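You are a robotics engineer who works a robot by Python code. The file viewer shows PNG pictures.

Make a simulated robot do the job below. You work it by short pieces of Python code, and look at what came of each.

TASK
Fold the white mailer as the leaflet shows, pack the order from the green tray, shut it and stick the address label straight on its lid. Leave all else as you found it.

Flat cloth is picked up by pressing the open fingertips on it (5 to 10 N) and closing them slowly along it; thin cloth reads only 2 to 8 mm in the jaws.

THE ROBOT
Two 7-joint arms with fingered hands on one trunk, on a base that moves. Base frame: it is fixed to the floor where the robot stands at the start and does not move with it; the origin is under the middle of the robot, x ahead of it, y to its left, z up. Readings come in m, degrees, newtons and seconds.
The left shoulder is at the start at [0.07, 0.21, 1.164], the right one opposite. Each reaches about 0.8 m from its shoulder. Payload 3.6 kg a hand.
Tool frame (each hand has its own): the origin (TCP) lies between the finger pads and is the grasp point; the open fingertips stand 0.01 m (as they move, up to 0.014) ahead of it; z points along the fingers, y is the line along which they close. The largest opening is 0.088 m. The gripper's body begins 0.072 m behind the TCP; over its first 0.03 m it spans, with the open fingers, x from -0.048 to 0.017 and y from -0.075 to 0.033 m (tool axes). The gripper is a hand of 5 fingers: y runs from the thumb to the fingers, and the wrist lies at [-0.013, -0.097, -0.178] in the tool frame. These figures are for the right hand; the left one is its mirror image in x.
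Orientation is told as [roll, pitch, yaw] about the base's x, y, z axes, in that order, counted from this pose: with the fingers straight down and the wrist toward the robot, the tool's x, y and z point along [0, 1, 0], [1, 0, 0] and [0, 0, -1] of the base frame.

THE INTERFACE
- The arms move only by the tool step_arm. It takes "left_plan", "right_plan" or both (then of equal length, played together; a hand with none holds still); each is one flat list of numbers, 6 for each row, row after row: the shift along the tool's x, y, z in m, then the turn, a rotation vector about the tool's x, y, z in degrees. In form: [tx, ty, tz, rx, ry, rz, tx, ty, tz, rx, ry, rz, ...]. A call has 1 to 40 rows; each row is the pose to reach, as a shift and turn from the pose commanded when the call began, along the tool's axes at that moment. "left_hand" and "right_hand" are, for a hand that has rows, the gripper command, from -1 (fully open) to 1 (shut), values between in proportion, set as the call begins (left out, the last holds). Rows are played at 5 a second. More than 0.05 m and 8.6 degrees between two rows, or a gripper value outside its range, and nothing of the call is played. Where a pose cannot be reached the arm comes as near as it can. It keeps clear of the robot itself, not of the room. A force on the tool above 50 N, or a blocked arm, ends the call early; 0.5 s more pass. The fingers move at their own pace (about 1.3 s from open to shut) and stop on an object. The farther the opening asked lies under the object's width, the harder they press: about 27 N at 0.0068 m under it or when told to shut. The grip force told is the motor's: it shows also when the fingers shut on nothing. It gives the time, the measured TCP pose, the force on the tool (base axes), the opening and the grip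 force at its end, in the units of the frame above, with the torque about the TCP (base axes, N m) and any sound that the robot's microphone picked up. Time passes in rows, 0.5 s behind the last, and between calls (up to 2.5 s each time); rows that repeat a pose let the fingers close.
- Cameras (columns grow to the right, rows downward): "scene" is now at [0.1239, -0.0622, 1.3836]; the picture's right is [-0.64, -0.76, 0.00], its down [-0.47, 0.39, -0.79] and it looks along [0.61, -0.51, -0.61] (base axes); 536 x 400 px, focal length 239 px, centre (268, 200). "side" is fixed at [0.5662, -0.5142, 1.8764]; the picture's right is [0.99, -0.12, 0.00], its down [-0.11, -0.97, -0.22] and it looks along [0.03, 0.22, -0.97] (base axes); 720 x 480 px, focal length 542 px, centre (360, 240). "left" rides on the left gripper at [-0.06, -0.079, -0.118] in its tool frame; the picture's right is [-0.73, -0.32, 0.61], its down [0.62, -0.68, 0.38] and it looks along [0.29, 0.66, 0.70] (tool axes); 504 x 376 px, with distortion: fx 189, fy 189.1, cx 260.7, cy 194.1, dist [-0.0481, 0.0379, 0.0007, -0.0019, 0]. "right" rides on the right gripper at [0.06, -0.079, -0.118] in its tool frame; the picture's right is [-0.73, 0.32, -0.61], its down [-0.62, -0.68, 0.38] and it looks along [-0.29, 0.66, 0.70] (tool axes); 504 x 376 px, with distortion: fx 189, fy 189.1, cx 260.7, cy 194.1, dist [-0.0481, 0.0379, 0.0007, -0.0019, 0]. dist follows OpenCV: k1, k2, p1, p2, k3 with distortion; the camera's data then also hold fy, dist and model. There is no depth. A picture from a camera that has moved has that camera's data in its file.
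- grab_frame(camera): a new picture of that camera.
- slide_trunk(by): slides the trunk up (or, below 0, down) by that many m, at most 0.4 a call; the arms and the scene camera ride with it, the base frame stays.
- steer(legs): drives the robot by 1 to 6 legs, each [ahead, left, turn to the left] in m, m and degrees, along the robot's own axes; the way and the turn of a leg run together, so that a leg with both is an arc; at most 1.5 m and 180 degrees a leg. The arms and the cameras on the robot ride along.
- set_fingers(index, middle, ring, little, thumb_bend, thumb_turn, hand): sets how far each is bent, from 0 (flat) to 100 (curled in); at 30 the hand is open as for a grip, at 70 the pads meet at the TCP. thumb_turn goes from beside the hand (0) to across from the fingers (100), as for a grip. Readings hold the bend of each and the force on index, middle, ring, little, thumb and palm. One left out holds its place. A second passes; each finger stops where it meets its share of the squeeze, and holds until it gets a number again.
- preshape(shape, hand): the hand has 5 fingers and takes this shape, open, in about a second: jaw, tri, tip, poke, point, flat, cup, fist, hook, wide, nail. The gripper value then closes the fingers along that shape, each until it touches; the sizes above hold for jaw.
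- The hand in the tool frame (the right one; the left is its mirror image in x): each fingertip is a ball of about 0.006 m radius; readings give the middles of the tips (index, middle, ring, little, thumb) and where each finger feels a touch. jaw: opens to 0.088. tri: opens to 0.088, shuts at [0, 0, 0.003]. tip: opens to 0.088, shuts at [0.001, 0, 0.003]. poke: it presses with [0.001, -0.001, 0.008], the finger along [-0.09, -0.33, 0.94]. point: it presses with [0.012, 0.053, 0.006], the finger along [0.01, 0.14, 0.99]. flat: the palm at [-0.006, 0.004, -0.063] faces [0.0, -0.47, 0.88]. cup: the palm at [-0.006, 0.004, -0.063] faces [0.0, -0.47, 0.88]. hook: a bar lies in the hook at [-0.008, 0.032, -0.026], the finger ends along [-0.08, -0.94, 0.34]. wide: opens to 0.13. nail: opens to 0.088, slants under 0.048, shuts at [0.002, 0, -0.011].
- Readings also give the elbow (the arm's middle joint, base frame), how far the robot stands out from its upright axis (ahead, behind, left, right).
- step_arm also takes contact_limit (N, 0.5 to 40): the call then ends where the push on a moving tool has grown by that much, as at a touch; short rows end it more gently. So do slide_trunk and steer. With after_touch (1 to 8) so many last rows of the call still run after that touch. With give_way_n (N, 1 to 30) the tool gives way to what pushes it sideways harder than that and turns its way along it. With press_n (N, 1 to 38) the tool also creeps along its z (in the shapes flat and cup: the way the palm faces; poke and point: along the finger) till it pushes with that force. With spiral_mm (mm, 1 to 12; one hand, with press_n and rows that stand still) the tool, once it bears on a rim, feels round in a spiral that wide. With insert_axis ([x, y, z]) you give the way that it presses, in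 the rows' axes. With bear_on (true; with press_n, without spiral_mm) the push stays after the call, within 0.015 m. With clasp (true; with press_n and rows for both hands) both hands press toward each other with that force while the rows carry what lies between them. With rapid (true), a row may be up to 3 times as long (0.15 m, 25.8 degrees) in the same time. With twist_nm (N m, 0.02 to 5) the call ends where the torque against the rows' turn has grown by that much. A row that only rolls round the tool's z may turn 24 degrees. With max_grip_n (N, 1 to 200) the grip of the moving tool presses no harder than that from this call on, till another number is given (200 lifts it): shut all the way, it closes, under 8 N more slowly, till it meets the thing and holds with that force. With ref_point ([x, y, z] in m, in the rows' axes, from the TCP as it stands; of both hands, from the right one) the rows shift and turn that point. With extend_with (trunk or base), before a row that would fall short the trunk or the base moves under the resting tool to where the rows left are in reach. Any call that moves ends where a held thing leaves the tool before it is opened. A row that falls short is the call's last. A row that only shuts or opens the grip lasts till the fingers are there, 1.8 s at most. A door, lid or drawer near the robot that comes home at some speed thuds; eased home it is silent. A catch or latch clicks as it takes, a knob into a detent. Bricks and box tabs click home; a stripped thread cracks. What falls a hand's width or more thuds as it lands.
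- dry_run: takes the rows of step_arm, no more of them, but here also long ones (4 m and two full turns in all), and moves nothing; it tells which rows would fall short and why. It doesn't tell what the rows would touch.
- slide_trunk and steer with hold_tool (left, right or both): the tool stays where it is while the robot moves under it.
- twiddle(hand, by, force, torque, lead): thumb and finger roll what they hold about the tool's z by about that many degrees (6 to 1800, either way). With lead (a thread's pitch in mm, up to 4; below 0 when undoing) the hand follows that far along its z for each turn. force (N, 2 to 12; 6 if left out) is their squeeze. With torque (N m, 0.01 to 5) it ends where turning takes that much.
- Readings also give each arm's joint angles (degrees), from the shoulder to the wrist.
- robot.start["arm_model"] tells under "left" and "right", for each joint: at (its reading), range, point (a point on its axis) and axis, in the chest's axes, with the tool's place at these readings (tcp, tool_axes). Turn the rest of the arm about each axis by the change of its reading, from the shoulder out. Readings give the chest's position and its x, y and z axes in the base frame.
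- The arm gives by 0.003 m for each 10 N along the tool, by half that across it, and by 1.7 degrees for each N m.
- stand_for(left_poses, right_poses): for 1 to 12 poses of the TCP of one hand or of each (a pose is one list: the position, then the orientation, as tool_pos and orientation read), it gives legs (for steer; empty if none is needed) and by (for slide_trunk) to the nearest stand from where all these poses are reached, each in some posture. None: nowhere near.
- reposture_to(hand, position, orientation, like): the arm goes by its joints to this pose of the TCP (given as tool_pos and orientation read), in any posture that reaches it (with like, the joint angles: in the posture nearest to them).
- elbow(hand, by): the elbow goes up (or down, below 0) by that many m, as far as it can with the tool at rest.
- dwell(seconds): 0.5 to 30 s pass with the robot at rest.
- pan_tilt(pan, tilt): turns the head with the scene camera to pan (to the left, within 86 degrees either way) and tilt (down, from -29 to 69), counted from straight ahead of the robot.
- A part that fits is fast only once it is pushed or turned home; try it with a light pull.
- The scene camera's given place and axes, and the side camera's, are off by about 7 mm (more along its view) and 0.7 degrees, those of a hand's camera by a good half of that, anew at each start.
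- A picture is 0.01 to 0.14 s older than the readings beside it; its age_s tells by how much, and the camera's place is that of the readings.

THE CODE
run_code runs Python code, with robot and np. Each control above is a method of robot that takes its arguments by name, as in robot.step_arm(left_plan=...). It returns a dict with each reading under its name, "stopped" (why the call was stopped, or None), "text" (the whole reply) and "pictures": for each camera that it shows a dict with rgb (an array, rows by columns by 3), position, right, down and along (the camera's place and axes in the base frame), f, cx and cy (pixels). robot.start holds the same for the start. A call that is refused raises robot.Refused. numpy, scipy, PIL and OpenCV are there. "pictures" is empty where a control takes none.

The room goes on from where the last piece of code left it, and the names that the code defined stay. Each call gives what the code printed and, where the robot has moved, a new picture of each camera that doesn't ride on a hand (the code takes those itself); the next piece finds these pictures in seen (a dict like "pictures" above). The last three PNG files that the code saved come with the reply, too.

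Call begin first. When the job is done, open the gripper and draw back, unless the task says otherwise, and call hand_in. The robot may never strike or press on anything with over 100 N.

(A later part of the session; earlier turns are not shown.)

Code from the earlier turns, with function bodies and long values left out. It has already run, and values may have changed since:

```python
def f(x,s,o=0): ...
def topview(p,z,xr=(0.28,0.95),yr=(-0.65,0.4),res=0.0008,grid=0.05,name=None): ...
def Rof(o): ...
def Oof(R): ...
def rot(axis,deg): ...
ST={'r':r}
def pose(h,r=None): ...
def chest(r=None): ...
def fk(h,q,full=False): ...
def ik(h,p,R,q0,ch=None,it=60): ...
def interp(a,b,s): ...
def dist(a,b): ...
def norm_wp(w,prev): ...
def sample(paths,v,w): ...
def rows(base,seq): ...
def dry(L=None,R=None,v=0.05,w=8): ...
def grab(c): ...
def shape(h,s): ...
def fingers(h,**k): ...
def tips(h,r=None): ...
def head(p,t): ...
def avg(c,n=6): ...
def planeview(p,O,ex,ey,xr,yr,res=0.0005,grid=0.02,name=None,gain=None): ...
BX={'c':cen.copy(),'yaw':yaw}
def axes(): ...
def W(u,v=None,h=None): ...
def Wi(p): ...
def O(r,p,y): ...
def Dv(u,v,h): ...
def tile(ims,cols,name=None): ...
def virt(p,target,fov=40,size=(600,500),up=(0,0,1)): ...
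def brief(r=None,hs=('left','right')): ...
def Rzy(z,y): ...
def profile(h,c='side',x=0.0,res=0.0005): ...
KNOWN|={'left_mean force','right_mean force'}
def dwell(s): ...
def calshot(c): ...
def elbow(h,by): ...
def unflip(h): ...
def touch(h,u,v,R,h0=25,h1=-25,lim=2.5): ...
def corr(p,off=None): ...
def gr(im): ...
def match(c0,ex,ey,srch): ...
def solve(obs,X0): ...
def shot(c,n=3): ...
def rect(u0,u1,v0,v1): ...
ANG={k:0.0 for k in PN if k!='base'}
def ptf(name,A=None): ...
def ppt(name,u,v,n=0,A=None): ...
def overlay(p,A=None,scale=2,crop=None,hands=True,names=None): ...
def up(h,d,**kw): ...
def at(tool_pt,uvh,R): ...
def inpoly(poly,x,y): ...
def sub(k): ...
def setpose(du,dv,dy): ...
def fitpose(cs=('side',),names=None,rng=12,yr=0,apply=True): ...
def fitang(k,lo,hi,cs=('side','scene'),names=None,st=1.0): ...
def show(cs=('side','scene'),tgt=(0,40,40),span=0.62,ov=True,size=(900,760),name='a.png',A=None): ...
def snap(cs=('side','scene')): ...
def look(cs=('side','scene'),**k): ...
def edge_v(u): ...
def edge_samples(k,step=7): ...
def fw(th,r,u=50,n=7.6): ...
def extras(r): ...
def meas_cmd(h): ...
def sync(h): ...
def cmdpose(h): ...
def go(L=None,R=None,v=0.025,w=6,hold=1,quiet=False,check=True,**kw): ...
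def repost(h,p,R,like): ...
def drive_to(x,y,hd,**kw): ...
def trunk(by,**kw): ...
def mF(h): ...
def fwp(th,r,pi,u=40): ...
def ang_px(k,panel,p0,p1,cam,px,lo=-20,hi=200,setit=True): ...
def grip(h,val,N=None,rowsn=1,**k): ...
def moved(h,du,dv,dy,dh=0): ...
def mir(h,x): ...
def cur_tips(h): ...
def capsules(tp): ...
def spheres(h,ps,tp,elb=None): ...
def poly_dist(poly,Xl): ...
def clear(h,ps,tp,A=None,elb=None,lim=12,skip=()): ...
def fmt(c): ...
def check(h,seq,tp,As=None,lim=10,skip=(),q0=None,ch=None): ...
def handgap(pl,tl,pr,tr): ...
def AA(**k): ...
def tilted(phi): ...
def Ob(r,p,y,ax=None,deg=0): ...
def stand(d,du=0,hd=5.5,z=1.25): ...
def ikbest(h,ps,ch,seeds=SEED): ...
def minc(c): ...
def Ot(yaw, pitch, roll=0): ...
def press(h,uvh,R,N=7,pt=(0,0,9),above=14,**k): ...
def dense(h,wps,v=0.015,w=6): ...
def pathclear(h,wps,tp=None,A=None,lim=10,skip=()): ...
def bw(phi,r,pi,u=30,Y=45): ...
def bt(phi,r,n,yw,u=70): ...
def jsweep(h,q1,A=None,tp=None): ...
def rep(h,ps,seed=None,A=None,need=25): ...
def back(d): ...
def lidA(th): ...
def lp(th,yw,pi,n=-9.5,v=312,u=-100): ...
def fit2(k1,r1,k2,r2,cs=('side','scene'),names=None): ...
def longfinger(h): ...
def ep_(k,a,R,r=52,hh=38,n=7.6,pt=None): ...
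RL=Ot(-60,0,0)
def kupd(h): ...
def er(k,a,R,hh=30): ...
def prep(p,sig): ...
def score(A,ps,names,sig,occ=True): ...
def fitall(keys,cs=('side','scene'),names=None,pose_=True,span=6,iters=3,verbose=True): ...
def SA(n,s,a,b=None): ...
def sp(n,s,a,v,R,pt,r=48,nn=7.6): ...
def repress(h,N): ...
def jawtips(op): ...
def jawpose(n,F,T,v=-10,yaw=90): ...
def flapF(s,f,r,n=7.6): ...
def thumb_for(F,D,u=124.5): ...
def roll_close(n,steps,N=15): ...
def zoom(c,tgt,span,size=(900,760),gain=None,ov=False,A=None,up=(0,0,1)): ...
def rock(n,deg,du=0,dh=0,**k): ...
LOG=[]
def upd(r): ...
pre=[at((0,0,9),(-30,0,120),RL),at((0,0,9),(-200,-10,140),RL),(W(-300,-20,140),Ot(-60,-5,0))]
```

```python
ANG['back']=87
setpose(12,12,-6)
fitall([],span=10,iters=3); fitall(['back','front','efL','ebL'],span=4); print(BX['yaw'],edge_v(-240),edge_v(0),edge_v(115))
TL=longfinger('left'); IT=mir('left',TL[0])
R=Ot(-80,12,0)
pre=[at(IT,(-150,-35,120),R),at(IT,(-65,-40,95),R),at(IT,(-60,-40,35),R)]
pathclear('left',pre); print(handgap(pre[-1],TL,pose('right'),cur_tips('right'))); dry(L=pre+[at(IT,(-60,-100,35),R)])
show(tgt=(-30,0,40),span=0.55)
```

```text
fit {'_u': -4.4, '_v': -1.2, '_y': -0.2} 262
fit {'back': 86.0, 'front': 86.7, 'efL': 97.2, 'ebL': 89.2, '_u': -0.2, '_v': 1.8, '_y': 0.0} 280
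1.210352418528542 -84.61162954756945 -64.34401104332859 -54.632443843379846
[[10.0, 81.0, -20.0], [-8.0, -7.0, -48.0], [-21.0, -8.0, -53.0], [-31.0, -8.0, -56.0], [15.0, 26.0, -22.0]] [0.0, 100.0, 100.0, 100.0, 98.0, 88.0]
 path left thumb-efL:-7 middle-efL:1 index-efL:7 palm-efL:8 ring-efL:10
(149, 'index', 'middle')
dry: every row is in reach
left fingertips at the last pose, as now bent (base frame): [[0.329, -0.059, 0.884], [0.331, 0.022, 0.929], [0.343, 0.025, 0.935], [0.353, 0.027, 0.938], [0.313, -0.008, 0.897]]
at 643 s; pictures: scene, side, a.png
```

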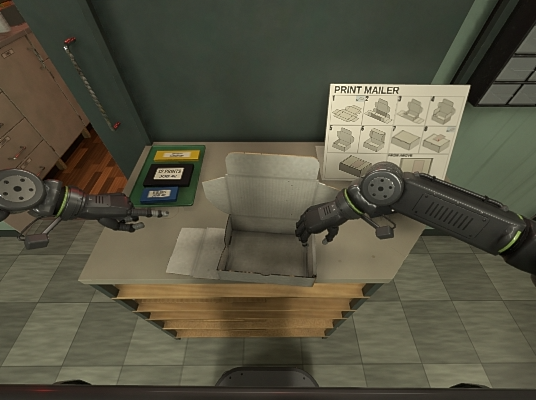

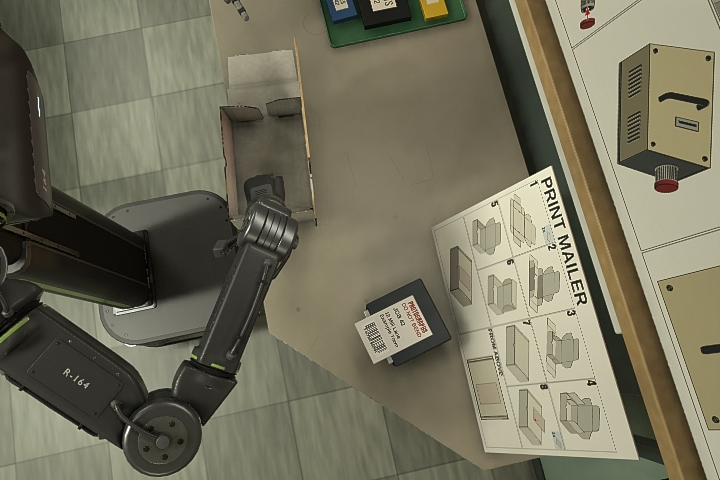

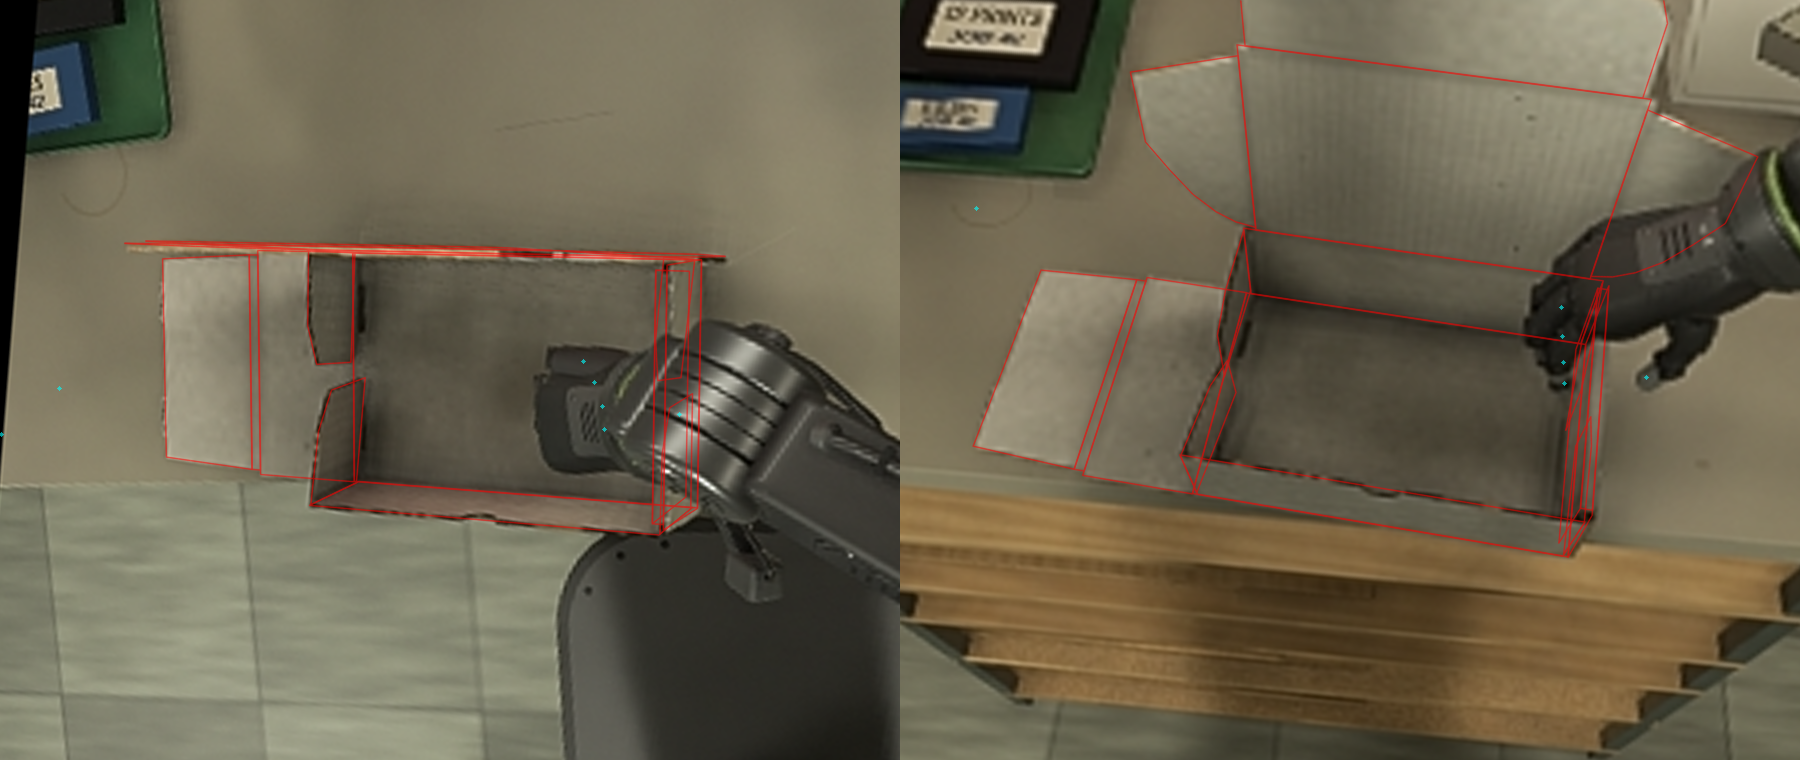

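```python
R=Ot(-75,30,0)
pre=[at(IT,(-160,-35,125),Ot(-70,10,0)),at(IT,(-72,-45,100),R),at(IT,(-70,-45,48),R)]
assert pathclear('left',pre)>4
go(L=pre)
go(L=at(IT,(-70,-96,48),R),v=0.005)
go(L=[at(IT,(-70,-85,48),R),at(IT,(-70,-85,110),R)],quiet=True)
setpose(0,-20,6); snap(); fitall([],span=12,iters=3); fitall([],span=5,iters=3); show(tgt=(-30,0,40),span=0.55); print(BX['yaw'],edge_v(-240),edge_v(0),edge_v(115))
```

```text
path left thumb-efL:1 thumb-front:10
Traceback (most recent call last):
  File "code77", line 4, in <module>
    assert pathclear('left',pre)>4
           ^^^^^^^^^^^^^^^^^^^^^^^
AssertionError
at 643 s; pictures: none, as the robot has not moved
```

```python
pre=[at(IT,(-160,-35,140),Ot(-70,10,0)),at(IT,(-62,-42,110),R),at(IT,(-62,-42,52),R)]
assert pathclear('left',pre)>4
go(L=pre)
go(L=at(IT,(-62,-94,52),R),v=0.005)
go(L=[at(IT,(-62,-83,52),R),at(IT,(-62,-83,115),R)],quiet=True)
setpose(0,-20,6); snap(); fitall([],span=12,iters=3); fitall([],span=5,iters=3); show(tgt=(-30,0,40),span=0.55); print(BX['yaw'],edge_v(-240),edge_v(0),edge_v(115))
```

```text
path left thumb-efL:5
 L uvh[-141.   -52.1   75.6] o[ -0.   29.8 -74.9] F[-0.8 -0.1  0.1] w40.7 g0.1 ff[0.1, 0.1, 0.0, 0.1, 0.0, 0.0] q[83, 46, -105, 121, 76, -68, -2]
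 L uvh[-143.4 -104.1   74.2] o[ -0.1  29.8 -74.9] F[-0.1 -0.4  0.3] w41.4 g0.5 ff[0.2, 0.0, 0.1, 0.0, 0.1, 0.1] q[81, 50, -106, 132, 70, -70, 6]
fit {'_u': 0.0, '_v': 2.2, '_y': -1.8} 225
fit {'_u': 0.0, '_v': 0.0, '_y': 0.0} 225
5.410352418528542 -49.065871185214746 -46.43904127835309 -45.180351947981876
at 651 s; pictures: scene, side, a.png
```

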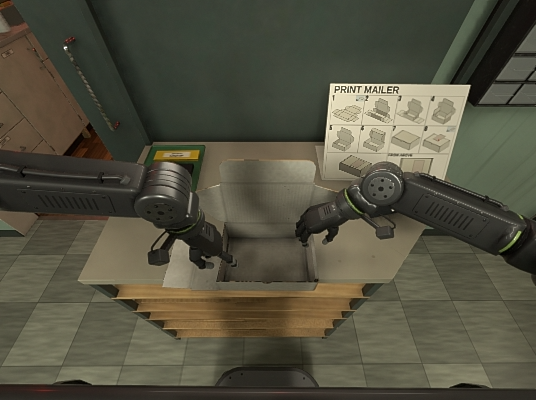

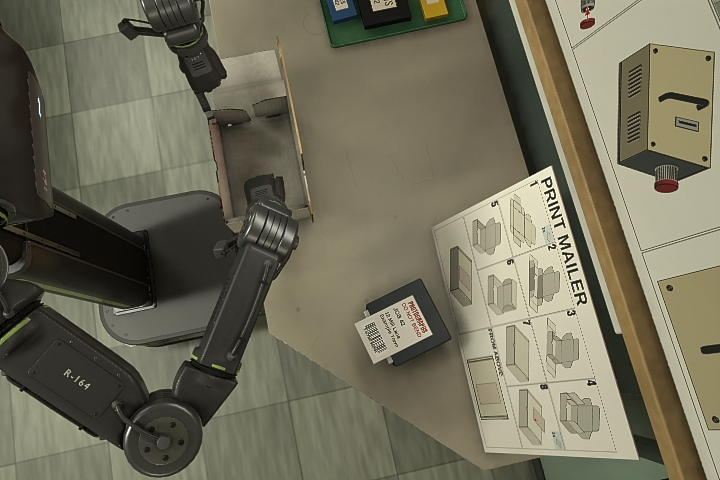

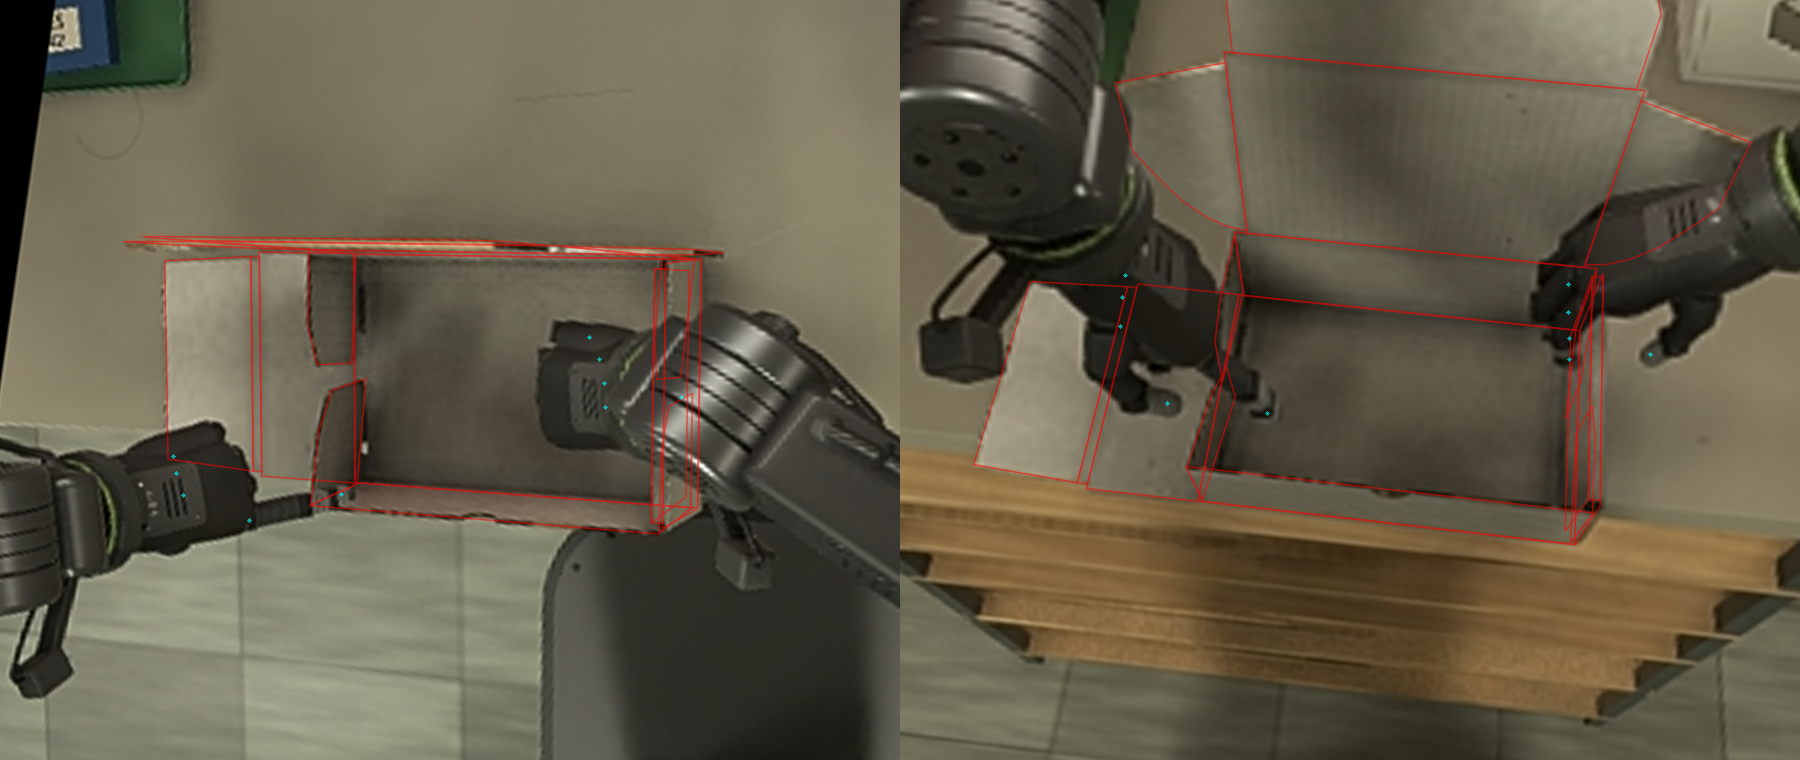

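```python
go(L=at(IT,(-230,-50,110),Ot(-60,0,0)),quiet=True)
shape('right','poke'); dwell(1)
RR=Ot(60,0,0)
pre=[at((0,0,9),(30,5,110),RR),at((0,0,9),(30,5,20),RR)]
assert pathclear('right',pre,skip=('base','table'))>5
go(R=pre,quiet=True); press('right',(30,5,3),RR,N=14)
sq=[(0,0,-62,-45,-32),(10,3,-61,-45,-32),(25,6,-52,-50,-28),(45,8,-35,-55,-25),(70,7,-20,-62,-20),(90,7,-10,-68,-15),(90,20,-5,-70,-8),(90,33,-5,-70,0),(90,45,-5,-70,5),(90,52,-5,-70,12),(90,58,-5,-70,18)]
P1=[sp('L',s,a,v,Ot(yw,pi,0),IT) for s,a,v,yw,pi in sq]
pre=[at(IT,(-245,-105,35),Ot(-52,-22,0)),at(IT,(-245,-100,-24),Ot(-45,-32,0)),at(IT,(-240,-63,-22),Ot(-45,-32,0))]
pathclear('left',pre); brief(); dry(L=pre+P1)
```

```text
path right 
  STOPPED (9 rows): stopped in row 8 (right hand): the force on the tool changed by as much as was asked; the commanded pose now l
  OFF right [0.0059 0.5195]
 R uvh[28.9  7.1 10.6] o[-0.1 -0.5 60.1] F[ 1.2  1.4 11.6] w0.1 g0.1 ff[12.0, 0.0, 0.0, 0.1, 0.0, 0.0] q[43, 39, -75, 113, 43, -52, 12]
  press [ 0.19  1.36 11.63]
 path left 
 L uvh[-306.2  -80.2   90.8] o[  0.1   0.2 -60.2] F[-0.1 -0.3  0.2] w40.6 g0.0 ff[0.0, 0.0, 0.1, 0.0, 0.1, 0.0] q[86, 100, -114, 128, 99, -38, -45]
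 R uvh[28.9  7.1 10.6] o[-0.1 -0.5 60.1] F[ 1.2  1.4 11.6] w0.1 g0.1 ff[12.0, 0.0, 0.0, 0.1, 0.0, 0.0] q[43, 39, -75, 113, 43, -52, 12]
dry: left hand would fall short: row 3, 4, 5, 6, 7, 8, 9, 10, 11, 12 (row 3: joint 3, 5 at its end (1 is at the shoulder); short by 0.028 m and 5.0 degrees; another posture of the arm reaches the last pose; with extend_with the robot looks for a place from which the rows are in reach)
left fingertips at the last pose, as now bent (base frame): [[0.401, -0.055, 0.911], [0.385, 0.02, 0.964], [0.397, 0.026, 0.969], [0.406, 0.029, 0.972], [0.374, -0.01, 0.929]]
at 664 s; pictures: scene, side
```

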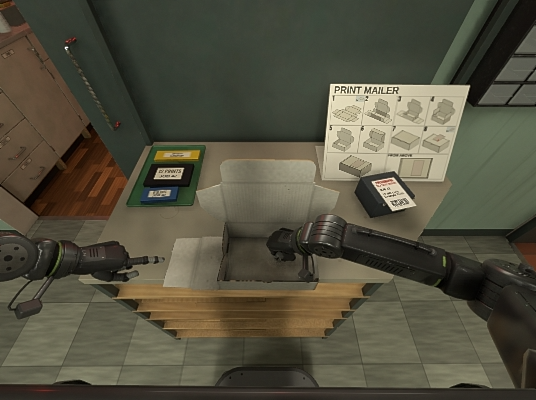

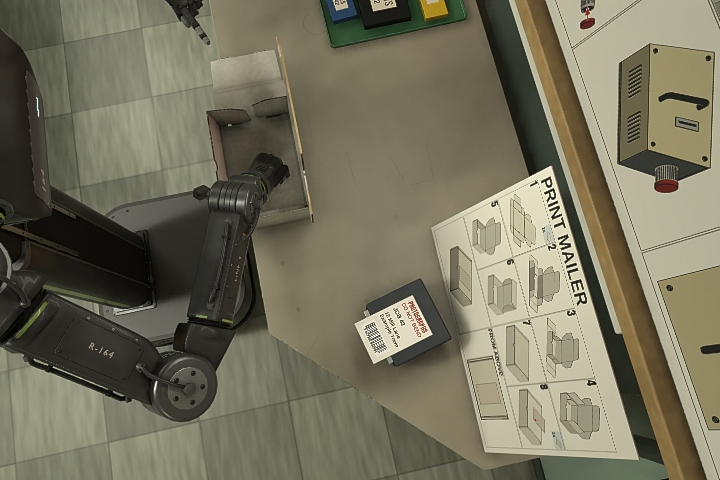

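```python
go(L=at(IT,(-170,15,115),Ot(-60,0,0)))
elbow('left',-0.12); sync('left')
pre=[at(IT,(-230,-50,80),Ot(-55,-10,0))]+pre
pathclear('left',pre); dry(L=pre+P1)
```

```text
L uvh[-246.3  -17.8   94.6] o[  0.1   0.3 -60.1] F[-0.3 -0.3 -0.4] w40.6 g0.0 ff[0.0, 0.0, 0.0, 0.0, 0.1, 0.0] q[86, 82, -111, 125, 90, -35, -25]
None [0.0595, 0.3346, 1.1114]
 L uvh[-244.1  -16.5   95.4] o[  0.1   0.2 -60.1] F[ 0.3  0.7 -0.2] w40.6 g0.2 ff[0.0, 0.0, 0.0, 0.1, 0.0, 0.1] q[-1, 64, -10, 124, 79, -62, -28]
 path left 
dry: every row is in reach
left fingertips at the last pose, as now bent (base frame): [[0.401, -0.054, 0.911], [0.385, 0.021, 0.963], [0.397, 0.027, 0.968], [0.406, 0.03, 0.971], [0.374, -0.009, 0.928]]
at 668 s; pictures: scene, side
```

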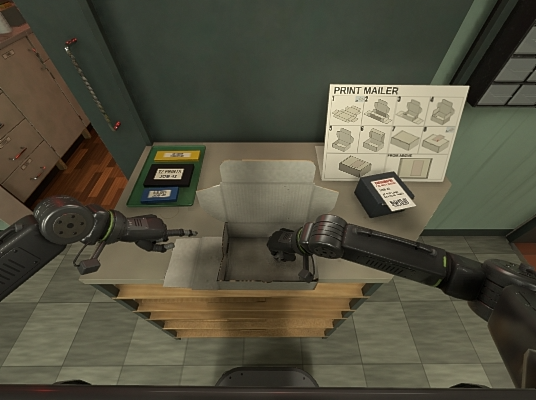

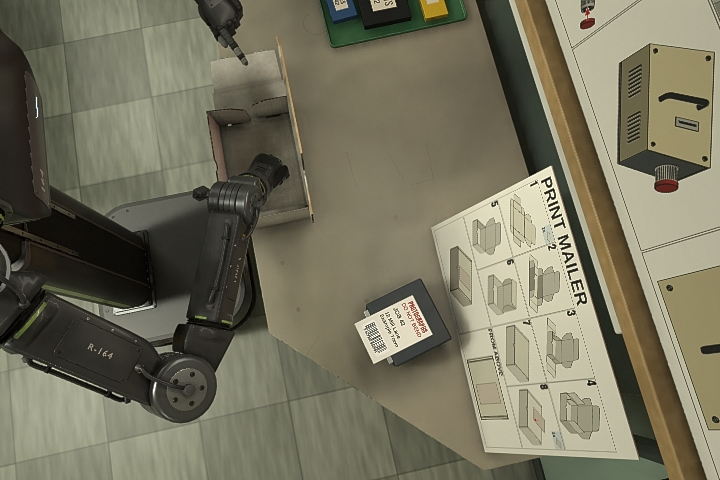

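```python
go(L=pre[:-1],quiet=True); go(L=pre[-1],v=0.008); print(Wi(tips('left'))[0]); repress('right',14)
go(L=P1[:4],v=0.008,hold=5); print(mF('left'),mF('right'))
look(tgt=(-80,0,40),span=0.45,A=SA('L',45,8),name='b.png')
go(L=P1[4:6],v=0.006,hold=5); print(mF('left'),mF('right'))
look(('side','scene','right','left'),tgt=(-80,0,40),span=0.45,A=SA('L',90,7))
```

```text
L uvh[-286.9  -95.6  -81.7] o[  0.1 -31.8 -45. ] F[ 0.7 -1.   0.2] w40.6 g0.0 ff[0.0, 0.1, 0.1, 0.1, 0.0, 0.0] q[-33, 26, 15, 94, 113, -53, -103]
[-238.8857  -61.5486  -20.8026]
  press right [ 3.35 -1.33 14.08]
 L uvh[-260.2  -63.8   43.3] o[  0.1 -25.4 -55.2] F[-0.8  0.6 -0.2] w40.4 g0.6 ff[0.8, 0.1, 0.0, 0.0, 0.0, 0.0] q[-36, 46, 15, 118, 103, -48, -71]
[-1.06 -0.05 -0.78] [ 3.46 -1.83 14.38]
 L uvh[-182.6  -27.3   85.1] o[ -0.  -15.2 -68.1] F[-0.8 -0.7  0.9] w42.7 g0.2 ff[0.6, 0.0, 0.1, 0.0, 0.0, 0.1] q[-6, 56, -10, 124, 86, -54, -44]
[-0.88 -0.05  0.15] [ 3.07 -2.07 14.67]
at 686 s; pictures: scene, side, b.png, a.png
```

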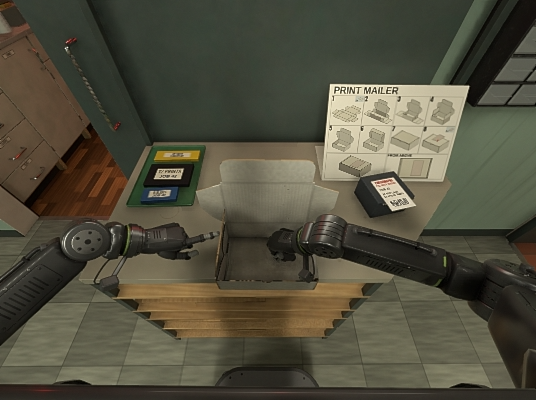

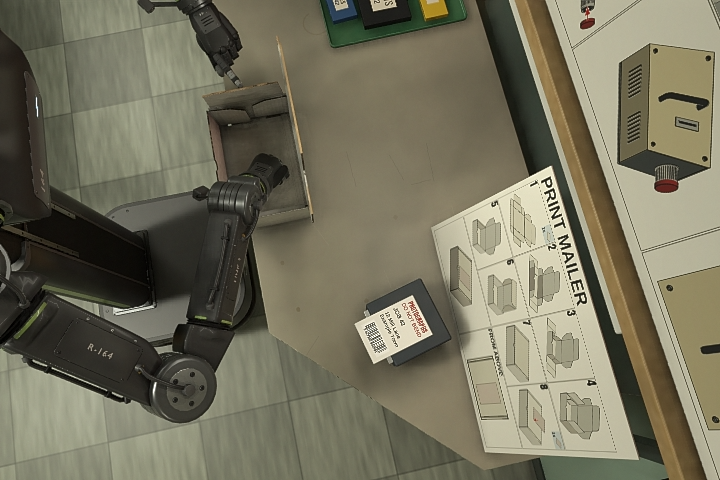

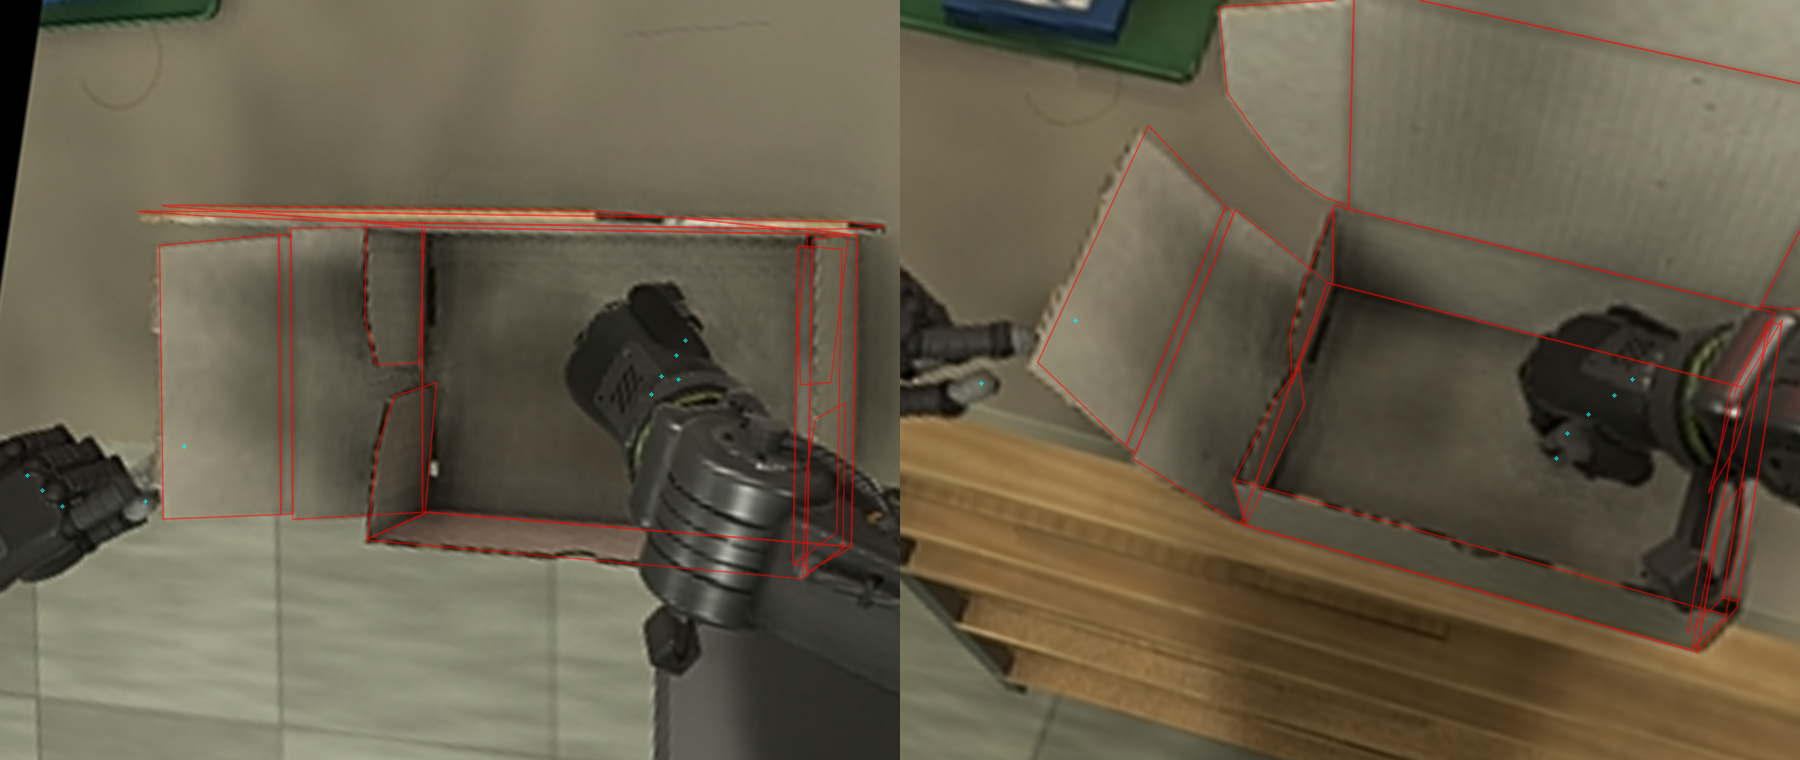

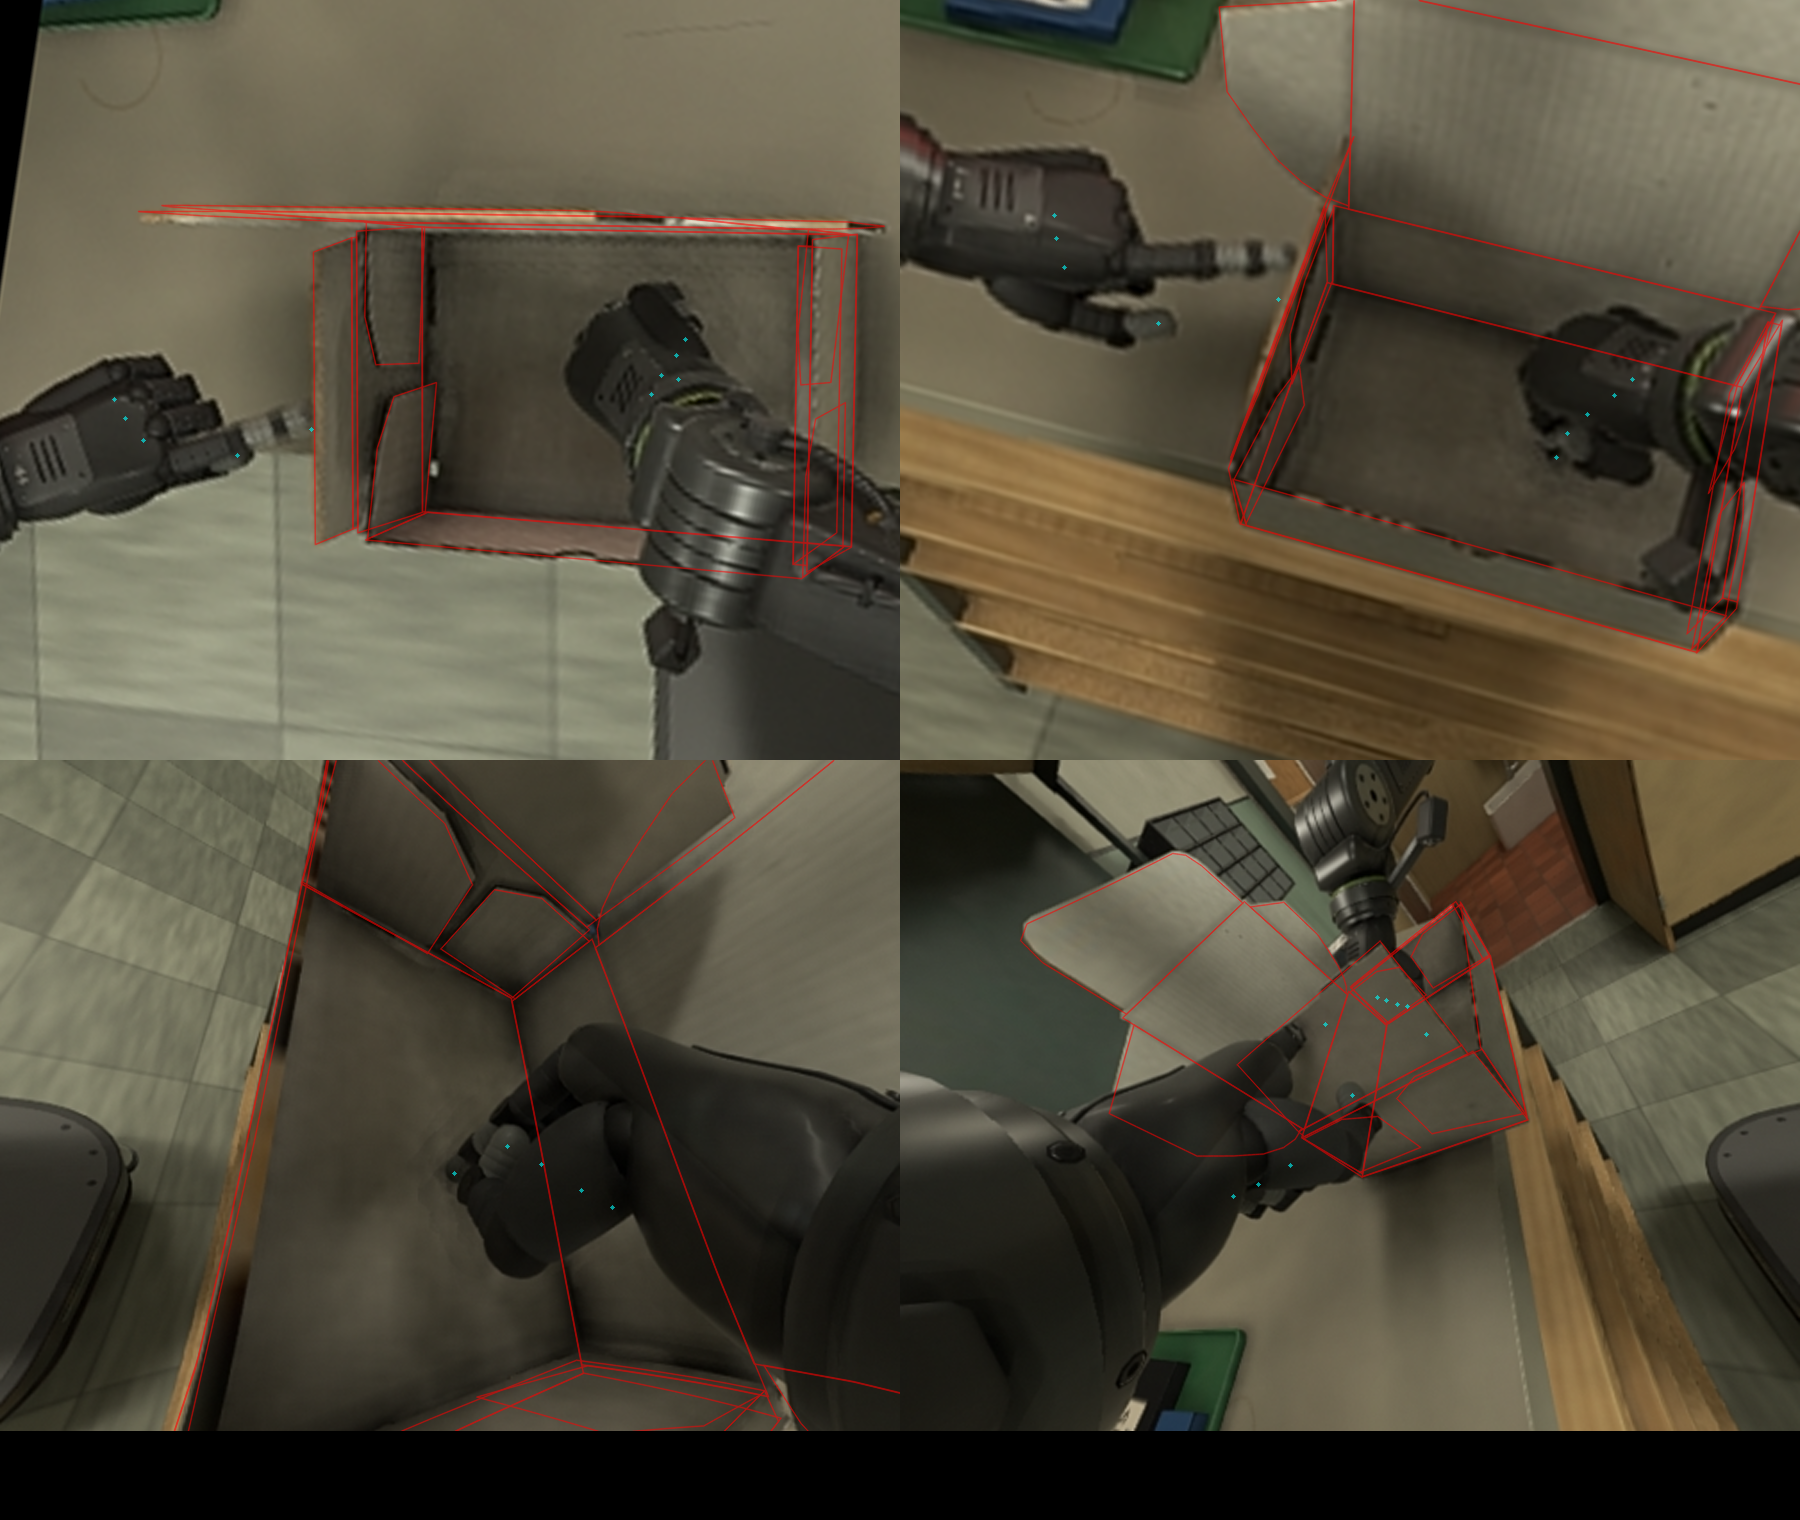

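```python
for i in range(3): dwell(0.5); print(cur_tips('left')[0].round(0),ST['r']['left_bend'])
go(L=P1[6:9],v=0.005,hold=5); print(mF('left'),ST['r']['left_finger forces'],cur_tips('left')[0].round(0))
go(L=P1[9:],v=0.005,hold=5); print(mF('left'),ST['r']['left_finger forces'])
look(('side','right'),tgt=(-80,0,40),span=0.4,A=SA('L',90,54),name='b.png')
go(L=[sp('L',90,45,-5,Ot(-70,5,0),IT),sp('L',82,32,-5,Ot(-70,0,0),IT),sp('L',70,22,-5,Ot(-70,-5,0),IT),sp('L',58,15,-5,Ot(-70,-5,0),IT)],v=0.008,hold=3)
snap(('side','scene','right','left')); ANG.update(sideL=68,rimL=33,inL=33)
fitall(['sideL','rimL','inL'],cs=('side','scene','right','left'),names=['sideL','inL'],pose_=False,span=12,iters=4)
show(('side','scene','right','left'),tgt=(-80,0,40),span=0.4)
```

```text
[ 17.  76. -16.] [5.0, 100.0, 100.0, 100.0, 98.0, 88.0]
[  2.  84. -24.] [0.0, 100.0, 100.0, 100.0, 98.0, 88.0]
[ 17.  84. -26.] [0.0, 100.0, 100.0, 100.0, 98.0, 88.0]
 L uvh[-143.4  -21.8   70.6] o[  0.    4.9 -69.8] F[0.9 1.2 1.9] w37.3 g1.6 ff[2.1, 0.1, 0.0, 0.1, 0.1, 0.1] q[21, 51, -38, 125, 65, -72, -19]
[-0.31  0.02  1.47] [2.1, 0.1, 0.0, 0.1, 0.1, 0.1] [ 11.  77. -18.]
 L uvh[-146.6  -23.5   68.2] o[  0.3  17.8 -70. ] F[-0.7  1.1  1.2] w46.5 g0.3 ff[1.1, 0.0, 0.0, 0.0, 0.1, 0.1] q[37, 50, -54, 123, 62, -80, -10]
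[0.81 0.11 1.51] [1.1, 0.0, 0.0, 0.0, 0.1, 0.1]
 L uvh[-242.9  -22.3   87.4] o[ -0.3  -5.  -70. ] F[-0.1 -0.3  0.1] w40.1 g0.0 ff[0.0, 0.0, 0.0, 0.1, 0.1, 0.1] q[21, 79, -43, 120, 101, -44, -48]
fit {'sideL': 70.2, 'rimL': 32.2, 'inL': 33.8} 54
at 698 s; pictures: scene, side, b.png, a.png
```

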